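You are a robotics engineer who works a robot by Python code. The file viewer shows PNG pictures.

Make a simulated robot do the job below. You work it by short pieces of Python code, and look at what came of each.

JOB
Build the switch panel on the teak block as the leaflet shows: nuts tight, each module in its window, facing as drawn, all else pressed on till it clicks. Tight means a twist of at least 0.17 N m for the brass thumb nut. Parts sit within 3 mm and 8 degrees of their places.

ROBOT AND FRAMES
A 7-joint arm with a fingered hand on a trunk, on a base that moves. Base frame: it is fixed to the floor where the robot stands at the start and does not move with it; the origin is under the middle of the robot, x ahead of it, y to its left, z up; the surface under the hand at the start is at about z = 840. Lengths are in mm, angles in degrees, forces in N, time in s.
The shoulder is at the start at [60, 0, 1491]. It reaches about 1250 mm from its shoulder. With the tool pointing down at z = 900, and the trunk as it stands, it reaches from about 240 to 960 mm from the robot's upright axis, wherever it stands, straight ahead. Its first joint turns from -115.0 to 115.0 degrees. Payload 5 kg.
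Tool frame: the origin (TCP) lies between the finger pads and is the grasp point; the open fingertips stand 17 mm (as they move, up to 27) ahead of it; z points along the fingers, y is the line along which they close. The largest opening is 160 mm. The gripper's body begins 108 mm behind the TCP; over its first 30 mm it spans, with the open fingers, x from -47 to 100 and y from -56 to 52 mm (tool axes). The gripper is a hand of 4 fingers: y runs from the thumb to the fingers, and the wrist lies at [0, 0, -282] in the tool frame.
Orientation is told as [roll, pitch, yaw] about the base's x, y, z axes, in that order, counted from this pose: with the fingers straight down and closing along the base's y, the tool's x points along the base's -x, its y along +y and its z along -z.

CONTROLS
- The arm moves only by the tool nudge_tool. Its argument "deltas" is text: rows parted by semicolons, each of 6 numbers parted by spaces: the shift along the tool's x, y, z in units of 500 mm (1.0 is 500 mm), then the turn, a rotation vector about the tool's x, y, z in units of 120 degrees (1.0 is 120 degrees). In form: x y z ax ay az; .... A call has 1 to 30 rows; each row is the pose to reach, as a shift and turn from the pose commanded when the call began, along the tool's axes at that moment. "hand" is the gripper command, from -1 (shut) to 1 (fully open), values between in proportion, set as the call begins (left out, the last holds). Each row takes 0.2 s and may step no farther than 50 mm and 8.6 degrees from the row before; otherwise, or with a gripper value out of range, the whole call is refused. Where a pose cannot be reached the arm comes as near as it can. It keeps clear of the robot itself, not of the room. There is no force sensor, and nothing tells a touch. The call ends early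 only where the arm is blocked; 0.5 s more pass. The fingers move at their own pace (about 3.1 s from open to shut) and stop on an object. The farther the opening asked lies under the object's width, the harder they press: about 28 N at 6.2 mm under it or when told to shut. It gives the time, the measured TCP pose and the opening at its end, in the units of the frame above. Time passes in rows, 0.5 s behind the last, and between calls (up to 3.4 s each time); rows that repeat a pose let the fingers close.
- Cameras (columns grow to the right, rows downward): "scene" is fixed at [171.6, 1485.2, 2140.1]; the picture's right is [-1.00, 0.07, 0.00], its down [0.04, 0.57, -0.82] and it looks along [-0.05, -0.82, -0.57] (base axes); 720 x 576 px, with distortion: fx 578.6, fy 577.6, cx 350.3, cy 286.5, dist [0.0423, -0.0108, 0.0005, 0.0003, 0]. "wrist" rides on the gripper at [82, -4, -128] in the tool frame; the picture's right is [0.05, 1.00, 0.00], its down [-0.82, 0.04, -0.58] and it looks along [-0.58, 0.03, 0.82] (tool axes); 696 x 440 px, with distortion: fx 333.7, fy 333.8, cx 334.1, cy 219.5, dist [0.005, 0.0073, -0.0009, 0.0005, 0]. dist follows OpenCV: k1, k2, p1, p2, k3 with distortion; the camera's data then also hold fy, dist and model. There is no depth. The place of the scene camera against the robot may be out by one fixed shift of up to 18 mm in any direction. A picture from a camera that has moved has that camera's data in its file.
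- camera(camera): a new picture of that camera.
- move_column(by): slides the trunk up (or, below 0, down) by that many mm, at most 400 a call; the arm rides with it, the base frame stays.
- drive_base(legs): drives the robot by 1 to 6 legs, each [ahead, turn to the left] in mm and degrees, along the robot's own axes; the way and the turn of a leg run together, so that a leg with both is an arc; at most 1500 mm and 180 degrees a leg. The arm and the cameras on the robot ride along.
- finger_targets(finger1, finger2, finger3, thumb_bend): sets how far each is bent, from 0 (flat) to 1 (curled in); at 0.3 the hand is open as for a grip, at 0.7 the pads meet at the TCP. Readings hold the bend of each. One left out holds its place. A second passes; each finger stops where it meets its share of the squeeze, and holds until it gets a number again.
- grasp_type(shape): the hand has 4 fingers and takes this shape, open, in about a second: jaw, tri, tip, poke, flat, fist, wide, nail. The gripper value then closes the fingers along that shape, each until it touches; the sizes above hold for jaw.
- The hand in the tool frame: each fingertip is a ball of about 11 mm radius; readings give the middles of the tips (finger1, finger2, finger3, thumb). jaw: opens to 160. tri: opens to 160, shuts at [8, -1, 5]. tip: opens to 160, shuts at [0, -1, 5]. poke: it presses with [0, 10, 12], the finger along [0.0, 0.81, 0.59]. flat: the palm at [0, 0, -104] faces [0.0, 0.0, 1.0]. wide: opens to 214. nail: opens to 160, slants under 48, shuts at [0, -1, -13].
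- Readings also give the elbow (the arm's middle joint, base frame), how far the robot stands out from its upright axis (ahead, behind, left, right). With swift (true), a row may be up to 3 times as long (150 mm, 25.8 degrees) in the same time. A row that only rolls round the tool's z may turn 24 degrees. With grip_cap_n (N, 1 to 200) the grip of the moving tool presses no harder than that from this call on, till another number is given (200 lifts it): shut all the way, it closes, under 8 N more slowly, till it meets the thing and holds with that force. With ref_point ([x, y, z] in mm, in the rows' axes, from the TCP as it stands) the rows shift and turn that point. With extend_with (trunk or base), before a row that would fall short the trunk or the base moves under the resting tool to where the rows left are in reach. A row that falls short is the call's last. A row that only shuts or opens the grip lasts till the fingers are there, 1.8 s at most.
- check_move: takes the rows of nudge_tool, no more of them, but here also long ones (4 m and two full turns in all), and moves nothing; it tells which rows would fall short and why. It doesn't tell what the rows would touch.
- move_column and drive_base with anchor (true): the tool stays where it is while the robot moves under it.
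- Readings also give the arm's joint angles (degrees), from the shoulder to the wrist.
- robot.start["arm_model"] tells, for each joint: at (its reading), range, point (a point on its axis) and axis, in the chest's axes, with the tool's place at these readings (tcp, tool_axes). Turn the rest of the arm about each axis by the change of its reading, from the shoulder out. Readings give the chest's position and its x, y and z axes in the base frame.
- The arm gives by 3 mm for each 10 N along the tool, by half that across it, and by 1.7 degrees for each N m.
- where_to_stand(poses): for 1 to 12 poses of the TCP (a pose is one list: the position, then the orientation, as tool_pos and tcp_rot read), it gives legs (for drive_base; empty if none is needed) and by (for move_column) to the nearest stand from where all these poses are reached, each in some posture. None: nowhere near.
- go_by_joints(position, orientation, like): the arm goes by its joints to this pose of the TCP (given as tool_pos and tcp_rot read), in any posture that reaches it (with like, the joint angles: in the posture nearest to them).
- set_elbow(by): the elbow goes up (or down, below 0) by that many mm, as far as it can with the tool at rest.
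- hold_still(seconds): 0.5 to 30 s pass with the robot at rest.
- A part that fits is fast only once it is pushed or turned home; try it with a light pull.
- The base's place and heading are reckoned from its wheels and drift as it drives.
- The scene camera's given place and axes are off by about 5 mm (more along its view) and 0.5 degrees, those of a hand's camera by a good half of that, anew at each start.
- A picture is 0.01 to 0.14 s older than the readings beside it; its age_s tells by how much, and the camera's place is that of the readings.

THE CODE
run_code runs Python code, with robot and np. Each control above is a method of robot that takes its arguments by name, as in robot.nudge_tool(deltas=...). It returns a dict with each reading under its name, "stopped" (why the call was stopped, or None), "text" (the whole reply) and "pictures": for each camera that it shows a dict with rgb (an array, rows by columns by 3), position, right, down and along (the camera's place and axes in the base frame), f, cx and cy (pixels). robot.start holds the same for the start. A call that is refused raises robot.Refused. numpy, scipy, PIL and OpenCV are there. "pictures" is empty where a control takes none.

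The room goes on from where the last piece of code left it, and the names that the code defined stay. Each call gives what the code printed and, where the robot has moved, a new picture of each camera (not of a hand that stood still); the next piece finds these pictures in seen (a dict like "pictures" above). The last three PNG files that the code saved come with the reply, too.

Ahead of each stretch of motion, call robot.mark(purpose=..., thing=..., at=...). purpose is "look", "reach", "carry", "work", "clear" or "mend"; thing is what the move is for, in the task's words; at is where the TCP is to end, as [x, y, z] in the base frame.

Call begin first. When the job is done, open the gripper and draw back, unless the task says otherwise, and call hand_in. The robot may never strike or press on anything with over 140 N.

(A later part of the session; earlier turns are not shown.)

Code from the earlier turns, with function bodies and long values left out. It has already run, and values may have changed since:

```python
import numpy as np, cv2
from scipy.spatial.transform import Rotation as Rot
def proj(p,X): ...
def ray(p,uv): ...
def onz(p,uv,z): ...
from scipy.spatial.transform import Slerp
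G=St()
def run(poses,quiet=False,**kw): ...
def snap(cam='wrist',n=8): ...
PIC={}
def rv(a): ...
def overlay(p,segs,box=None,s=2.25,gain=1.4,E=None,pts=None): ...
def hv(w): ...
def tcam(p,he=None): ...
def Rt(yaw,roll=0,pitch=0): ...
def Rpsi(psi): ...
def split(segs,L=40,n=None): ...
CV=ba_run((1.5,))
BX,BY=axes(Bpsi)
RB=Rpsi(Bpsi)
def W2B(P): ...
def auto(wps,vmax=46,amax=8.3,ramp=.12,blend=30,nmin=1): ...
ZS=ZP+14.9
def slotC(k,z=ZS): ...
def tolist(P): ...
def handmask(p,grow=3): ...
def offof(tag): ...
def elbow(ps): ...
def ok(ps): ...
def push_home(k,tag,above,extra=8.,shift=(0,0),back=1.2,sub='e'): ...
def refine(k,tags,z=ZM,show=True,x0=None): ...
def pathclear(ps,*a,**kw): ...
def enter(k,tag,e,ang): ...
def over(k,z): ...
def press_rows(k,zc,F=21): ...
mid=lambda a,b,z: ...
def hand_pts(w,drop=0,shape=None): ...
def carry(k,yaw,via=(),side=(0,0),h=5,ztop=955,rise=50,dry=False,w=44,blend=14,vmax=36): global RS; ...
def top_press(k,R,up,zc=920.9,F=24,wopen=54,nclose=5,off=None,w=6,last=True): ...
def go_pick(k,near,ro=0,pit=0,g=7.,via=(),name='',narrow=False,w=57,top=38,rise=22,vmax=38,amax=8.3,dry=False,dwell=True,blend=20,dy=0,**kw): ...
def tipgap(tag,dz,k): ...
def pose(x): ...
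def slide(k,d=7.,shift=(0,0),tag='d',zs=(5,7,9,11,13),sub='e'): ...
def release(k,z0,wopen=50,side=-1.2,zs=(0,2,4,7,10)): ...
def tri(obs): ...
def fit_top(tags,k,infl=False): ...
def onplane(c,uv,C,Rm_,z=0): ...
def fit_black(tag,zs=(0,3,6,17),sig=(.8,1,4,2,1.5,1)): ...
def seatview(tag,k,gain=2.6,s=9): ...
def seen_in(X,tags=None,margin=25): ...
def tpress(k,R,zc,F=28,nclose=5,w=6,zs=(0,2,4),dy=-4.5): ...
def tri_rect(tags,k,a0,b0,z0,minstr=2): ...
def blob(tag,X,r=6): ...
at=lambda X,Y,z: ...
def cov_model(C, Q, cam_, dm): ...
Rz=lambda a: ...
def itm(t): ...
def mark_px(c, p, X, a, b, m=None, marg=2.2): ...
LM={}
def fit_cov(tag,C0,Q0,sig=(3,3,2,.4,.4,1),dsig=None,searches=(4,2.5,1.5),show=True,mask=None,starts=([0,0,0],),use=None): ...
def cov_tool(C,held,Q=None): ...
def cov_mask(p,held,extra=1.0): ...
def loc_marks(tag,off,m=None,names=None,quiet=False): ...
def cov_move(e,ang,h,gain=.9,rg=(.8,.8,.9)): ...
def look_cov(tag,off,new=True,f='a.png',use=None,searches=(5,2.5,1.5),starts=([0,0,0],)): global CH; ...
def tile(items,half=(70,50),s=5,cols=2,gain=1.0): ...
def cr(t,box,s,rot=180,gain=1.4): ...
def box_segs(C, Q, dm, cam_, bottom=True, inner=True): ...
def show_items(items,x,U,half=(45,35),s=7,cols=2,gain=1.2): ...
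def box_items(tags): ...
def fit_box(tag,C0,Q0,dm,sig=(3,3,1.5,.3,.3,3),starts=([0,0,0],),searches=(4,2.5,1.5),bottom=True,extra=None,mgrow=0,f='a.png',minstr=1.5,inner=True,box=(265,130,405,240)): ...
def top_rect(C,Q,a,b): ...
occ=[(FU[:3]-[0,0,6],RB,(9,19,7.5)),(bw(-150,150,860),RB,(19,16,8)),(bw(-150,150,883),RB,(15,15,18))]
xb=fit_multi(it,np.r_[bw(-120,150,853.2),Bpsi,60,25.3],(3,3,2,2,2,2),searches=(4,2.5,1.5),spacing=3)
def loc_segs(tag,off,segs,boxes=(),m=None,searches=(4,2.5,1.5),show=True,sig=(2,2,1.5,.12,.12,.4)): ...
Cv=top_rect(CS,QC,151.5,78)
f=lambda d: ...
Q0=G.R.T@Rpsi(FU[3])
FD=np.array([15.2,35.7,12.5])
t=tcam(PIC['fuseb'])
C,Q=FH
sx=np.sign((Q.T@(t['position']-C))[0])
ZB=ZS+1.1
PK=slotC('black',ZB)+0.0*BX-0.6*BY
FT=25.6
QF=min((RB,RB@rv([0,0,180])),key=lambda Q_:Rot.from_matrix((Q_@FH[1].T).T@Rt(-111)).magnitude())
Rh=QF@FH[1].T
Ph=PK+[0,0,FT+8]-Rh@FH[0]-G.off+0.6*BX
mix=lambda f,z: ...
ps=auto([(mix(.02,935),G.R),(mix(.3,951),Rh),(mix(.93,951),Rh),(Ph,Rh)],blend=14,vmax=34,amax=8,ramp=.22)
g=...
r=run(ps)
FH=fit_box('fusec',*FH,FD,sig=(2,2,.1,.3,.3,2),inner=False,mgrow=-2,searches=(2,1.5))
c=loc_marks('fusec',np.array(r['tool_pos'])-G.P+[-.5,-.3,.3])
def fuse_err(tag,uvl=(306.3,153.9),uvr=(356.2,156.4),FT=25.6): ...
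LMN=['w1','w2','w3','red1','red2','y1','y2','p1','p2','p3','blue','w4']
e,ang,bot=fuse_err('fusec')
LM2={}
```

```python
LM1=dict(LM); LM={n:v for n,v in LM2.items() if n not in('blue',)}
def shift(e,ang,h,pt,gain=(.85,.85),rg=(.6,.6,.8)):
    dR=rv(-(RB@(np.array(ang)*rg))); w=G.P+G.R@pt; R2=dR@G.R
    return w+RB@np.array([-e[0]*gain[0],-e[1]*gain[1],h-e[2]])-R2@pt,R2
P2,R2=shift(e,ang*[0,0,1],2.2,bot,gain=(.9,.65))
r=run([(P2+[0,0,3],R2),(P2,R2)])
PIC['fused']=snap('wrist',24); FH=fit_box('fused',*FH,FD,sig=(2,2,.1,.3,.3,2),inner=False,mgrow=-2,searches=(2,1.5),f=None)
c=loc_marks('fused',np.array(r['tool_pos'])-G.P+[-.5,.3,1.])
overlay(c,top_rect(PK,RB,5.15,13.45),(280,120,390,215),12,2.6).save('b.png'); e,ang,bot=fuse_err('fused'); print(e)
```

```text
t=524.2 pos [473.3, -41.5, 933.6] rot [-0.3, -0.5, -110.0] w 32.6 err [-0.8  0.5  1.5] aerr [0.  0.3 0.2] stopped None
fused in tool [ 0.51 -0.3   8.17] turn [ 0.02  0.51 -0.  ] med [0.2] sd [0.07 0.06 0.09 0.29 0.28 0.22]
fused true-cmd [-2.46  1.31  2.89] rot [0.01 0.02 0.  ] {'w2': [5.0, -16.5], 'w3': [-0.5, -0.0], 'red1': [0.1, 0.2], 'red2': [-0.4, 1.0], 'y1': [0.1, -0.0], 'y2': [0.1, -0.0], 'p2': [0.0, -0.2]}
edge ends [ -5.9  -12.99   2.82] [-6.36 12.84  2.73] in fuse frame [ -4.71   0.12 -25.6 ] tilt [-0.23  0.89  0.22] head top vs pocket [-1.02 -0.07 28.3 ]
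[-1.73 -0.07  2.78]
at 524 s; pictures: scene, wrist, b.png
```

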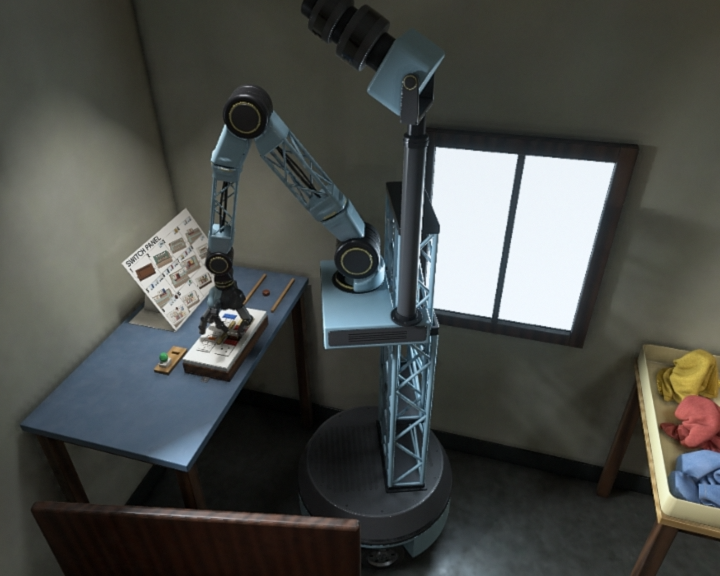

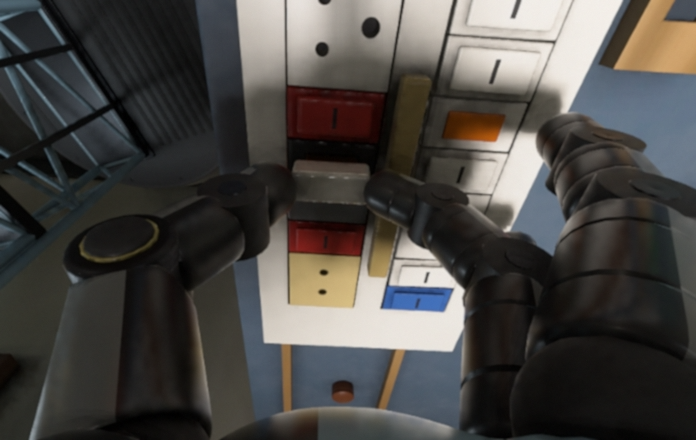

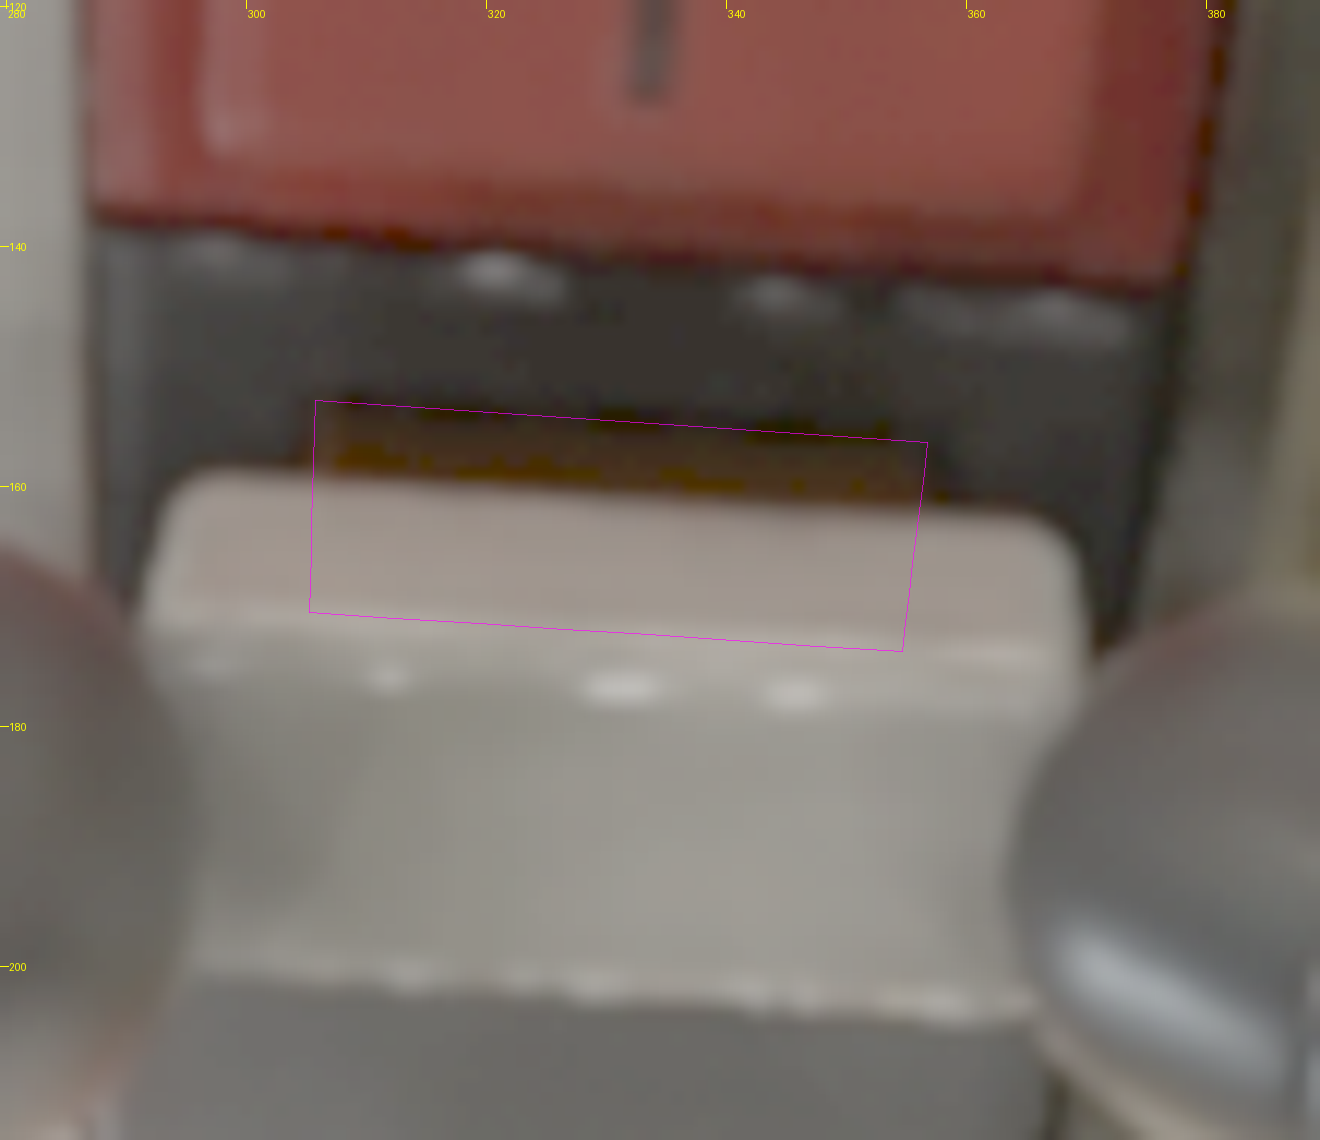

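```python
P2=G.P+1.25*BX; G.free=offof('fused')[2]
robot.mark(purpose='work',thing='fuse',at=tolist(P2-[0,0,15]))
r=run([(P2-[0,0,z],G.R) for z in(0.4,1.8,3.4,5.0)])
def look_fuse(tag,off):
    global FH
    PIC[tag]=snap('wrist',24); h=fit_box(tag,*FH,FD,sig=(2,2,.1,.3,.3,2),inner=False,mgrow=-2,searches=(3,2,1.5),f=None)
    c=loc_marks(tag,off,names=['w3','red1','y1','y2','p2','red2']); Pt,Rl=c['T']
    print('head top vs pocket',RB.T@(Pt+Rl@h[0]-PK),'force %.0f'%((offof(tag)[2]-G.free)/.3))
    overlay(c,top_rect(PK,RB,5.15,13.45),(280,120,390,215),12,2.6).save('b.png'); return c,h
c,h=look_fuse('fusee',offof('fused'))
```

```text
t=525.3 pos [472.2, -42.8, 929.8] rot [-0.3, -0.5, -110.1] w 32.6 err [-1.4  0.4  2.7] aerr [0.  0.3 0.1] stopped None
fusee in tool [ 0.89 -0.43  8.01] turn [-0.03  0.66 -0.23] med [0.33] sd [0.07 0.06 0.09 0.29 0.29 0.23]
fusee true-cmd [-2.22  0.81  4.19] rot [-0.07  0.1   0.13] {'w3': [-0.3, -0.3], 'red1': [0.1, -0.0], 'red2': [-0.1, 0.3], 'y1': [0.0, 0.1], 'y2': [0.0, 0.1], 'p2': [0.1, -0.0]}
head top vs pocket [ 0.25  0.19 24.76] force 4
at 525 s; pictures: scene, wrist, b.png
```

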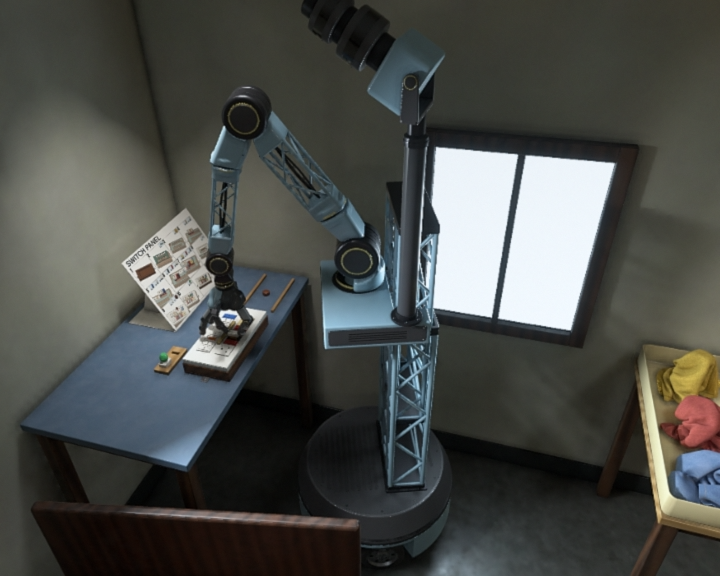

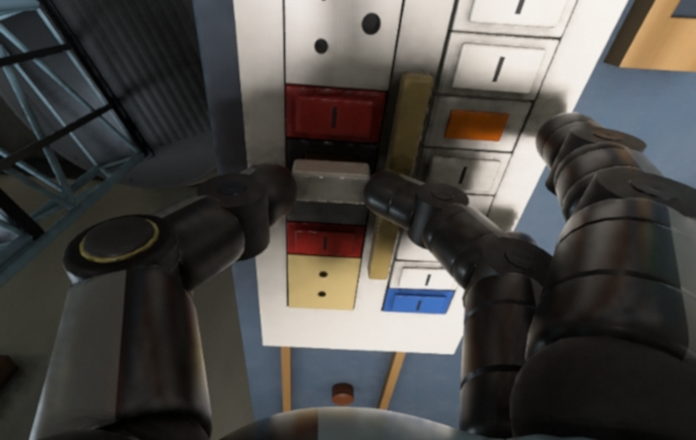

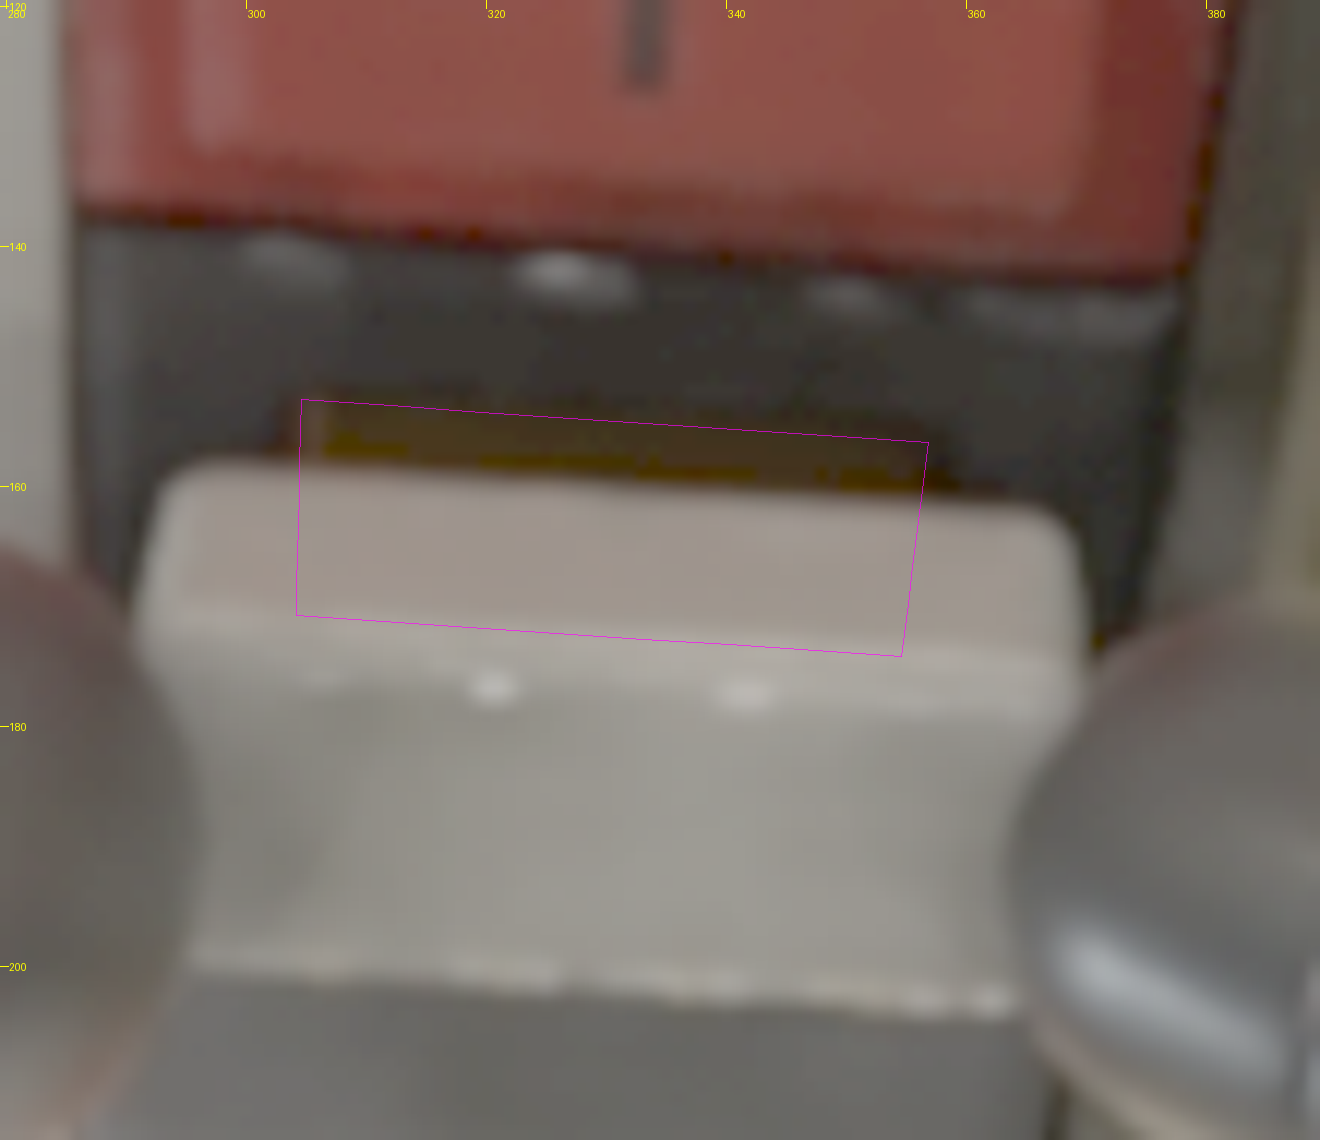

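```python
dR=rv(RB@[0,-1.0,0]); top=G.P+G.R@FH[0]; R2=dR@G.R; P2=top+0.55*BX-0.15*BY-R2@FH[0]
r=run([(G.P+[0,0,2.6],G.R),(P2+[0,0,2.6],R2),(P2+[0,0,0.8],R2),(P2-[0,0,1.0],R2)])
c,h=look_fuse('fusef',offof('fused'))
```

```text
t=526.6 pos [472.3, -42.6, 929.7] rot [-0.1, -1.5, -110.1] w 32.1 err [-1.1  0.9  3.6] aerr [-0.1  0.1  0.1] stopped None
fusef in tool [ 1.05 -0.49  8.02] turn [-0.02  0.66 -0.22] med [0.31] sd [0.07 0.06 0.09 0.29 0.29 0.22]
fusef true-cmd [-1.87  1.31  5.3 ] rot [-0.06  0.08  0.05] {'w3': [-0.5, -0.1], 'red1': [0.1, 0.2], 'red2': [-1.8, 9.5], 'y1': [0.1, 0.1], 'y2': [0.0, 0.1], 'p2': [0.1, -0.2]}
head top vs pocket [ 0.02  0.15 24.85] force 8
at 527 s; pictures: scene, wrist, b.png
```

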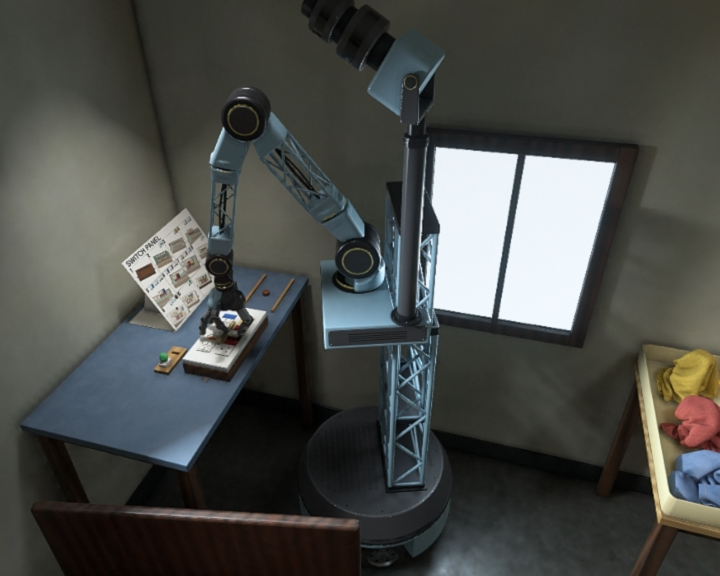

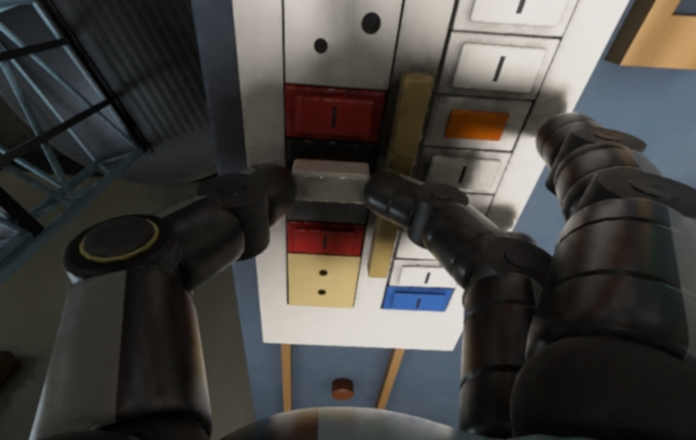

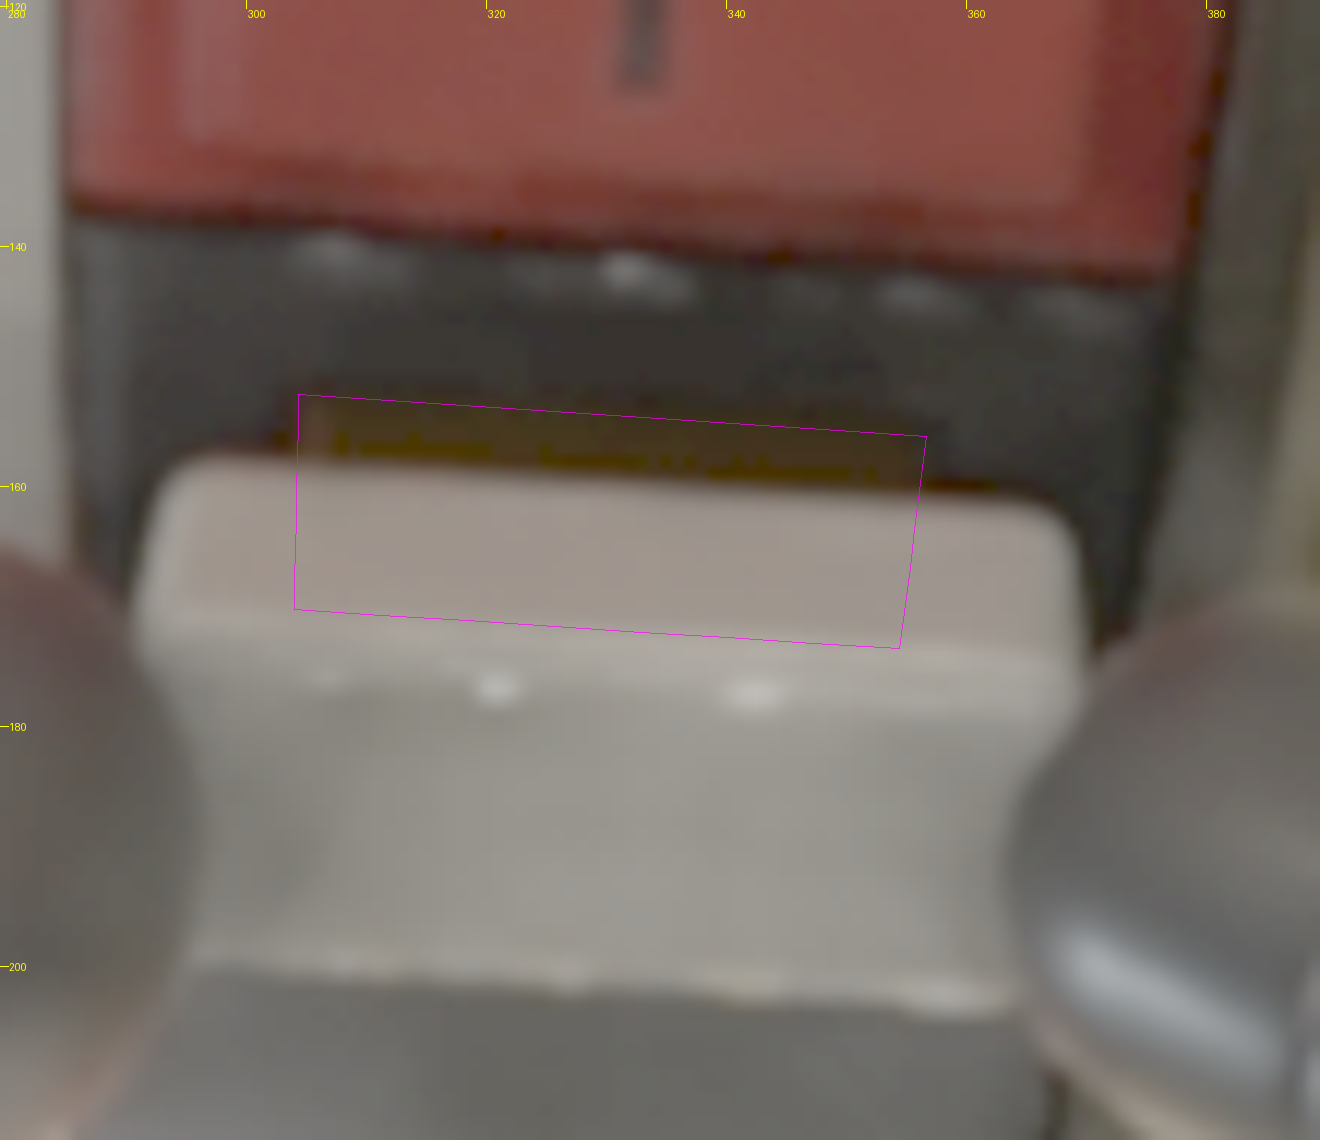

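```python
def brass_edge(tag):
    g=PIC[tag]['rgbf']; out=[]
    for x0 in(312,331,350):
        pr=(g[144:164,x0-5:x0+6,0]-g[144:164,x0-5:x0+6,2]).mean(1); out.append(np.round(pr,0).astype(int).tolist())
    return out
for t in('fusec','fused','fusee','fusef'): print(t,brass_edge(t)[1],np.round(np.ravel(proj(CV[t],PK-5.15*BX)),1))
P2=G.P+[0,0,4.2]+1.7*BX
r=run([(G.P+[0,0,3.5],G.R),(P2+[0,0,.3],G.R),(P2,G.R)])
c,h=look_fuse('fuseg',offof('fused')); print(brass_edge('fuseg')[1],np.round(np.ravel(proj(c,PK-5.15*BX)),1))
```

```text
fusec [1, 1, 1, 0, 0, 0, 0, 0, 0, 1, 4, 11, 18, 23, 26, 28, 27, 25, 23, 21] [336.4 145. ]
fused [2, 2, 2, 2, 2, 2, 2, 2, 2, 2, 2, 3, 5, 6, 8, 9, 11, 14, 17, 18] [331.4 154.6]
fusee [2, 2, 2, 2, 2, 2, 2, 2, 2, 3, 4, 5, 7, 8, 8, 10, 12, 15, 17, 18] [330.8 154.6]
fusef [2, 2, 2, 2, 2, 2, 2, 2, 2, 3, 5, 6, 7, 8, 9, 12, 14, 16, 18, 19] [330.6 154.1]
t=527.5 pos [472.5, -43.9, 933.2] rot [-0.1, -1.5, -110.1] w 32.1 err [-0.2  1.2  2.9] aerr [-0.1  0.1  0.1] stopped None
fuseg in tool [ 1.4  -0.45  8.05] turn [-0.02  0.63 -0.05] med [0.32] sd [0.07 0.06 0.09 0.29 0.29 0.22]
fuseg true-cmd [-1.08  1.43  4.31] rot [-0.07  0.08  0.07] {'w3': [-0.3, -0.1], 'red1': [0.1, -0.0], 'red2': [-0.5, 1.9], 'y1': [0.1, 0.1], 'y2': [0.0, 0.1], 'p2': [0.1, -0.1]}
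head top vs pocket [ 0.99  0.87 28.03] force 5
[2, 2, 2, 2, 1, 1, 1, 3, 6, 8, 10, 12, 13, 15, 16, 16, 17, 17, 18, 18] [329.5 148.9]
at 527 s; pictures: scene, wrist, b.png
```

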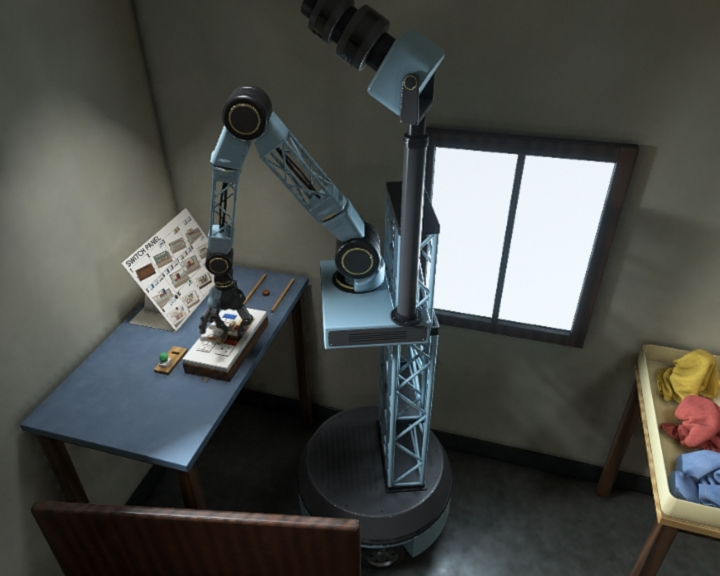

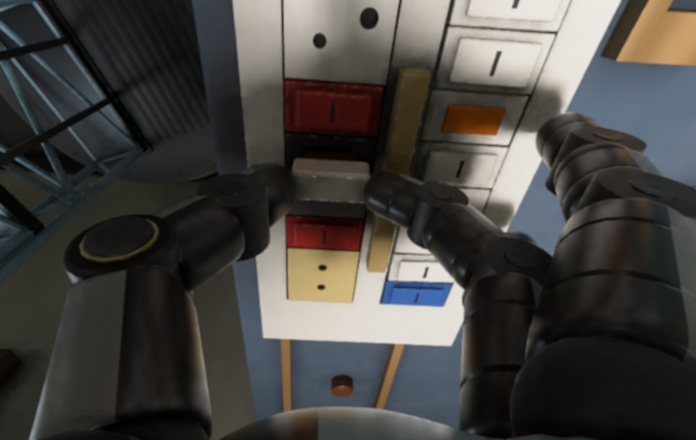

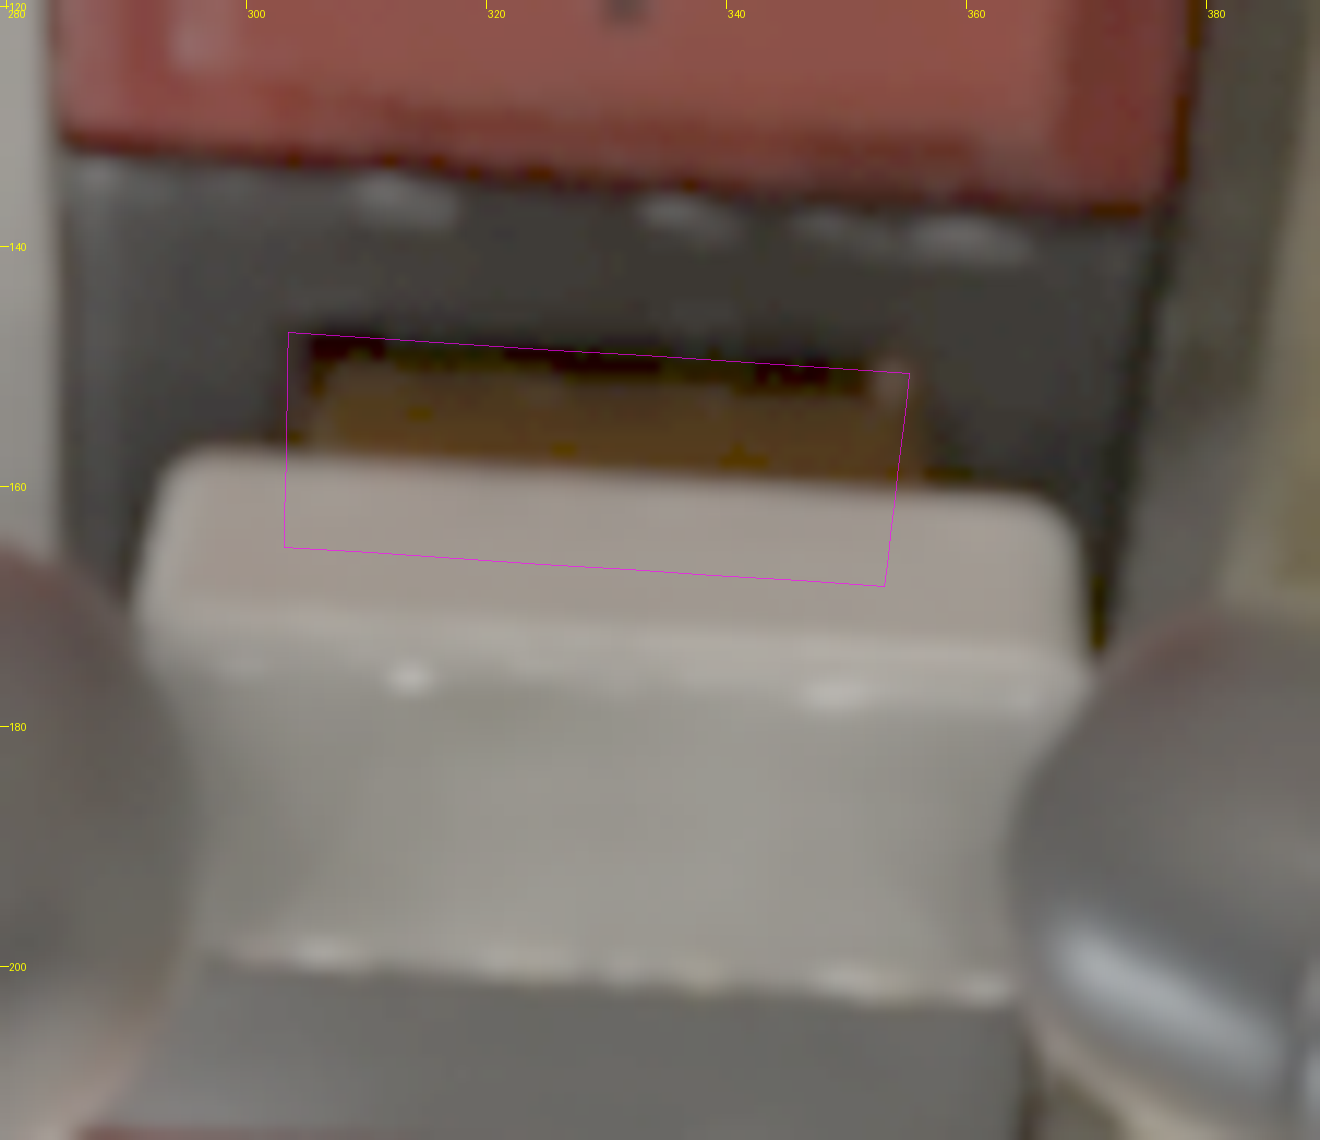

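```python
FH=fit_box('fuseg',np.array([0.9,-.4,8.3]),FH[1],FD,sig=(2,2,.05,.3,3,2),inner=False,mgrow=-2,searches=(3,2,1.5),f='a.png')
e,ang,bot=fuse_err('fuseg',(305.8,150.3),(355.8,152.9),25.5); print(e)
```

```text
fuseg in tool [ 0.49 -0.52  8.29] turn [-0.08  7.29 -0.13] med [0.13] sd [0.21 0.05 0.05 0.29 1.87 0.23]
edge ends [ -4.89 -12.07   3.  ] [-5.29 13.53  2.98] in fuse frame [ -3.82  -0.01 -25.5 ] tilt [-0.13  7.23  0.27] head top vs pocket [ 1.91  0.82 27.8 ]
[-0.69  0.73  2.99]
at 527 s; pictures: a.png
```

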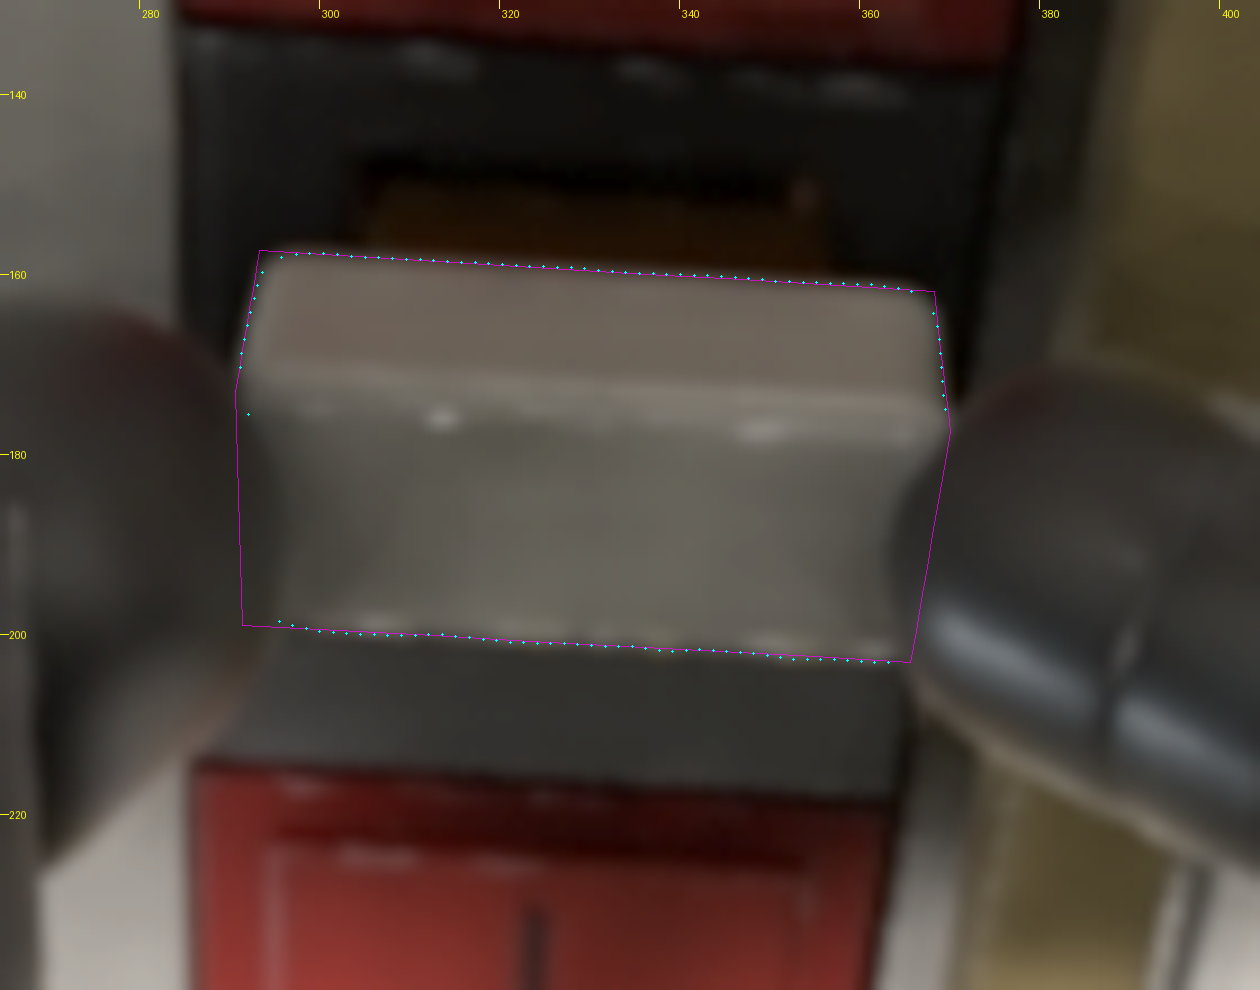

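```python
def brass(C,Q,cam_):
    sx=np.sign((Q.T@(np.array(cam_)-C))[0]); P=lambda a,b,z:C+Q@[a,b,z]; return [(P(sx*HWB,-11.5,-25.5),P(sx*HWB,11.5,-25.5))]
HWB=4.85
F0=(np.array([.52,-.15,8.3]),rv([0,.4,.6])@Q0)
def fit_fuse(tag,h,f=None,z=8.3): return fit_box(tag,np.r_[h[0][:2],z],h[1],FD,sig=(2,2,.05,.3,3,2),inner=False,mgrow=-2,searches=(3,2,1.5),f=f,extra=brass,minstr=.8)
hc=fit_fuse('fusec',F0); FH=fit_fuse('fuseg',(np.array([.8,-.5,8.3]),rv([0,3,0])@F0[1]),f='a.png')
e,ang,bot=fuse_err('fuseg',(305.8,150.3),(355.8,152.9),25.5); print(e,ang)
P2,R2=shift(e,np.array([0,min(ang[1],4.5),0]),2.2,bot,gain=(.9,.8),rg=(0,.85,0))
r=run([((P2+G.P)/2+[0,0,.5],Slerp([0,1],Rot.from_matrix([G.R,R2]))(.5).as_matrix()),(P2,R2)])
c,h=look_fuse('fuseh',offof('fuseg')); e,ang,bot=fuse_err('fuseh',(305.8,150.3),(355.8,152.9),25.5); print(e,ang,brass_edge('fuseh')[1])
```

```text
fusec in tool [ 0.5  -0.15  8.29] turn [0.02 0.5  0.11] med [0.17] sd [0.05 0.07 0.05 0.29 0.18 0.21]
fuseg in tool [ 0.85 -0.51  8.28] turn [-0.07  2.08  0.09] med [0.18] sd [0.05 0.06 0.05 0.29 0.19 0.21]
edge ends [ -4.75 -12.09   2.7 ] [-5.15 13.56  2.69] in fuse frame [ -4.72  -0.04 -25.5 ] tilt [-0.07  4.02  0.24] head top vs pocket [ 1.54  0.83 27.8 ]
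[-0.55  0.74  2.7 ] [-0.07  4.02  0.24]
t=528.3 pos [472.6, -42.1, 934.0] rot [-0.1, -5.0, -110.2] w 32.2 err [-0.1  1.4  3.8] aerr [-0.2  0.  -0. ] stopped None
fuseh in tool [ 1.03 -0.47  8.21] turn [-0.07  0.26 -0.01] med [0.21] sd [0.07 0.06 0.09 0.29 0.29 0.21]
fuseh true-cmd [-1.16  1.13  4.05] rot [-0.04  0.02  0.26] {'w3': [-0.1, 0.0], 'red1': [0.1, -0.2], 'red2': [-0.4, 0.1], 'y1': [0.1, 0.1], 'y2': [0.1, -0.0], 'p2': [-0.0, 0.0]}
head top vs pocket [ 0.69  0.32 27.44] force 4
edge ends [ -3.83 -12.55   1.9 ] [-4.2  13.1   1.94] in fuse frame [ -4.72  -0.04 -25.5 ] tilt [0.08 0.38 0.18] head top vs pocket [ 0.87  0.29 27.39]
[0.38 0.28 1.92] [0.08 0.38 0.18] [2, 2, 2, 1, 1, 2, 4, 8, 10, 12, 13, 14, 15, 16, 17, 17, 18, 18, 18, 18]
at 528 s; pictures: scene, wrist, a.png, b.png
```

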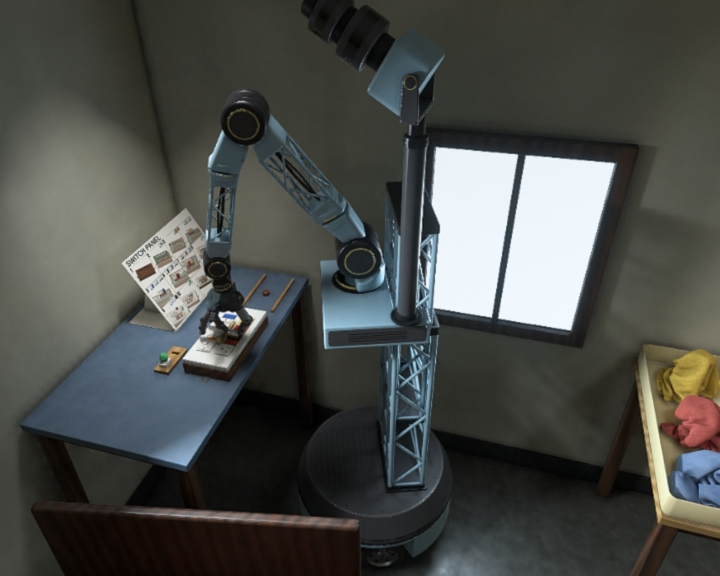

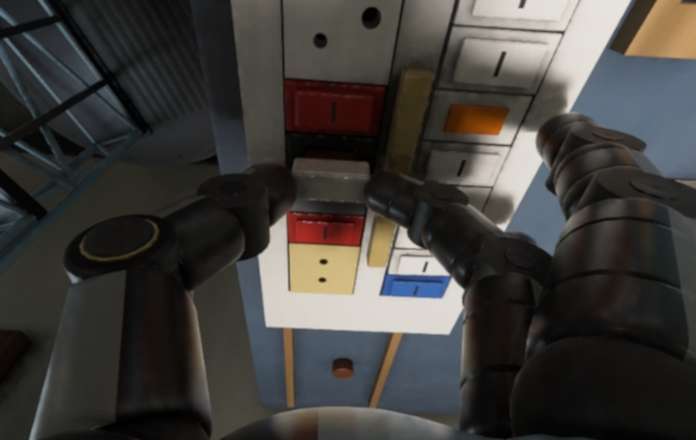

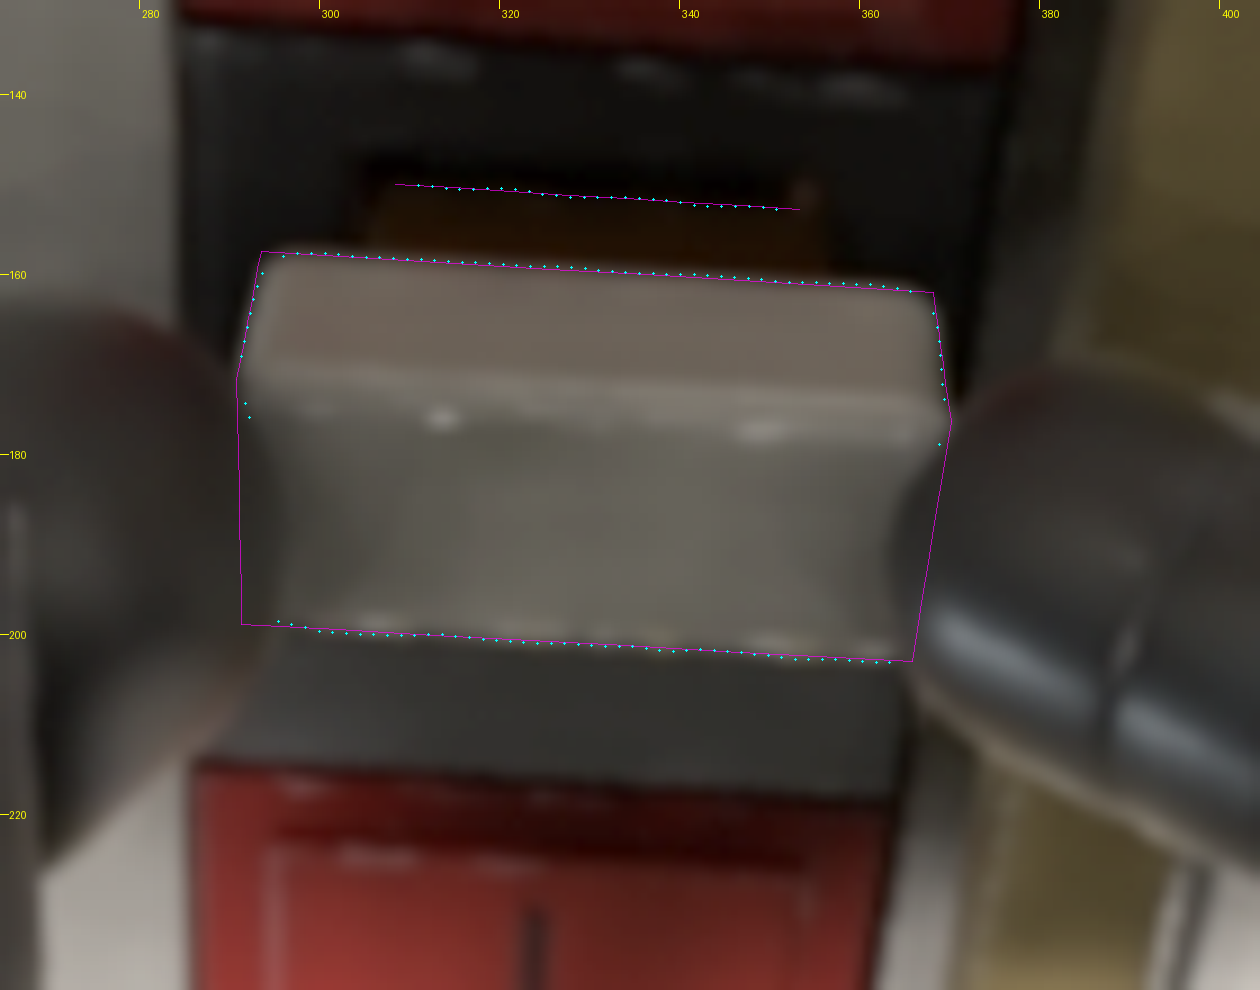

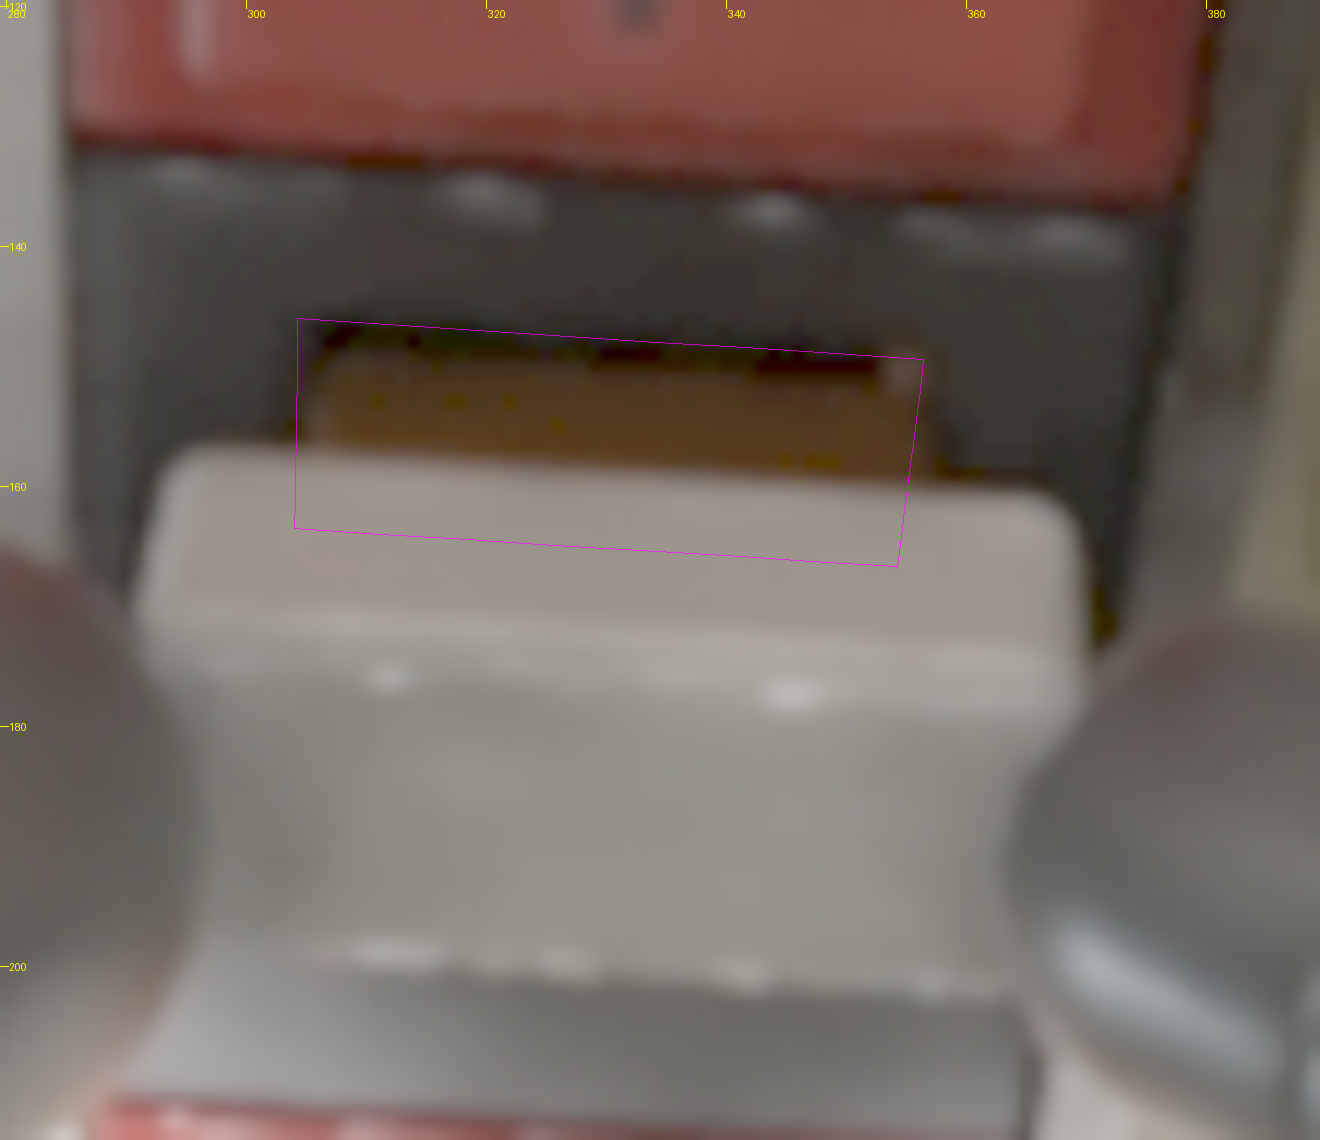

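```python
G.free=offof('fuseh')[2]-.4; P2=G.P-0.15*BY
r=run([(P2-[0,0,z],G.R) for z in(1.3,2.9,4.6)])
FH=h; c,h=look_fuse('fusei',offof('fuseh')); print(brass_edge('fusei')[1],np.round(np.ravel(proj(c,PK-5.15*BX)),1))
```

```text
t=529.2 pos [472.6, -41.8, 929.4] rot [-0.1, -5.1, -110.0] w 32.4 err [0.  1.6 3.8] aerr [-0.2  0.1  0.2] stopped None
fusei in tool [ 1.12 -0.42  8.09] turn [-0.07  0.28  0.19] med [0.23] sd [0.07 0.06 0.09 0.28 0.29 0.21]
fusei true-cmd [-1.99  1.3   4.26] rot [-0.05  0.01  0.04] {'w3': [-0.2, 0.1], 'red1': [0.1, -0.5], 'red2': [-0.3, 0.3], 'y1': [0.2, 0.1], 'y2': [0.1, -0.1], 'p2': [0.0, -0.0]}
head top vs pocket [ 0.73 -0.61 23.16] force 2
[2, 2, 1, 1, 1, 2, 2, 3, 4, 5, 6, 8, 9, 11, 13, 15, 16, 17, 18, 18] [332.4 151.8]
at 529 s; pictures: scene, wrist, b.png
```

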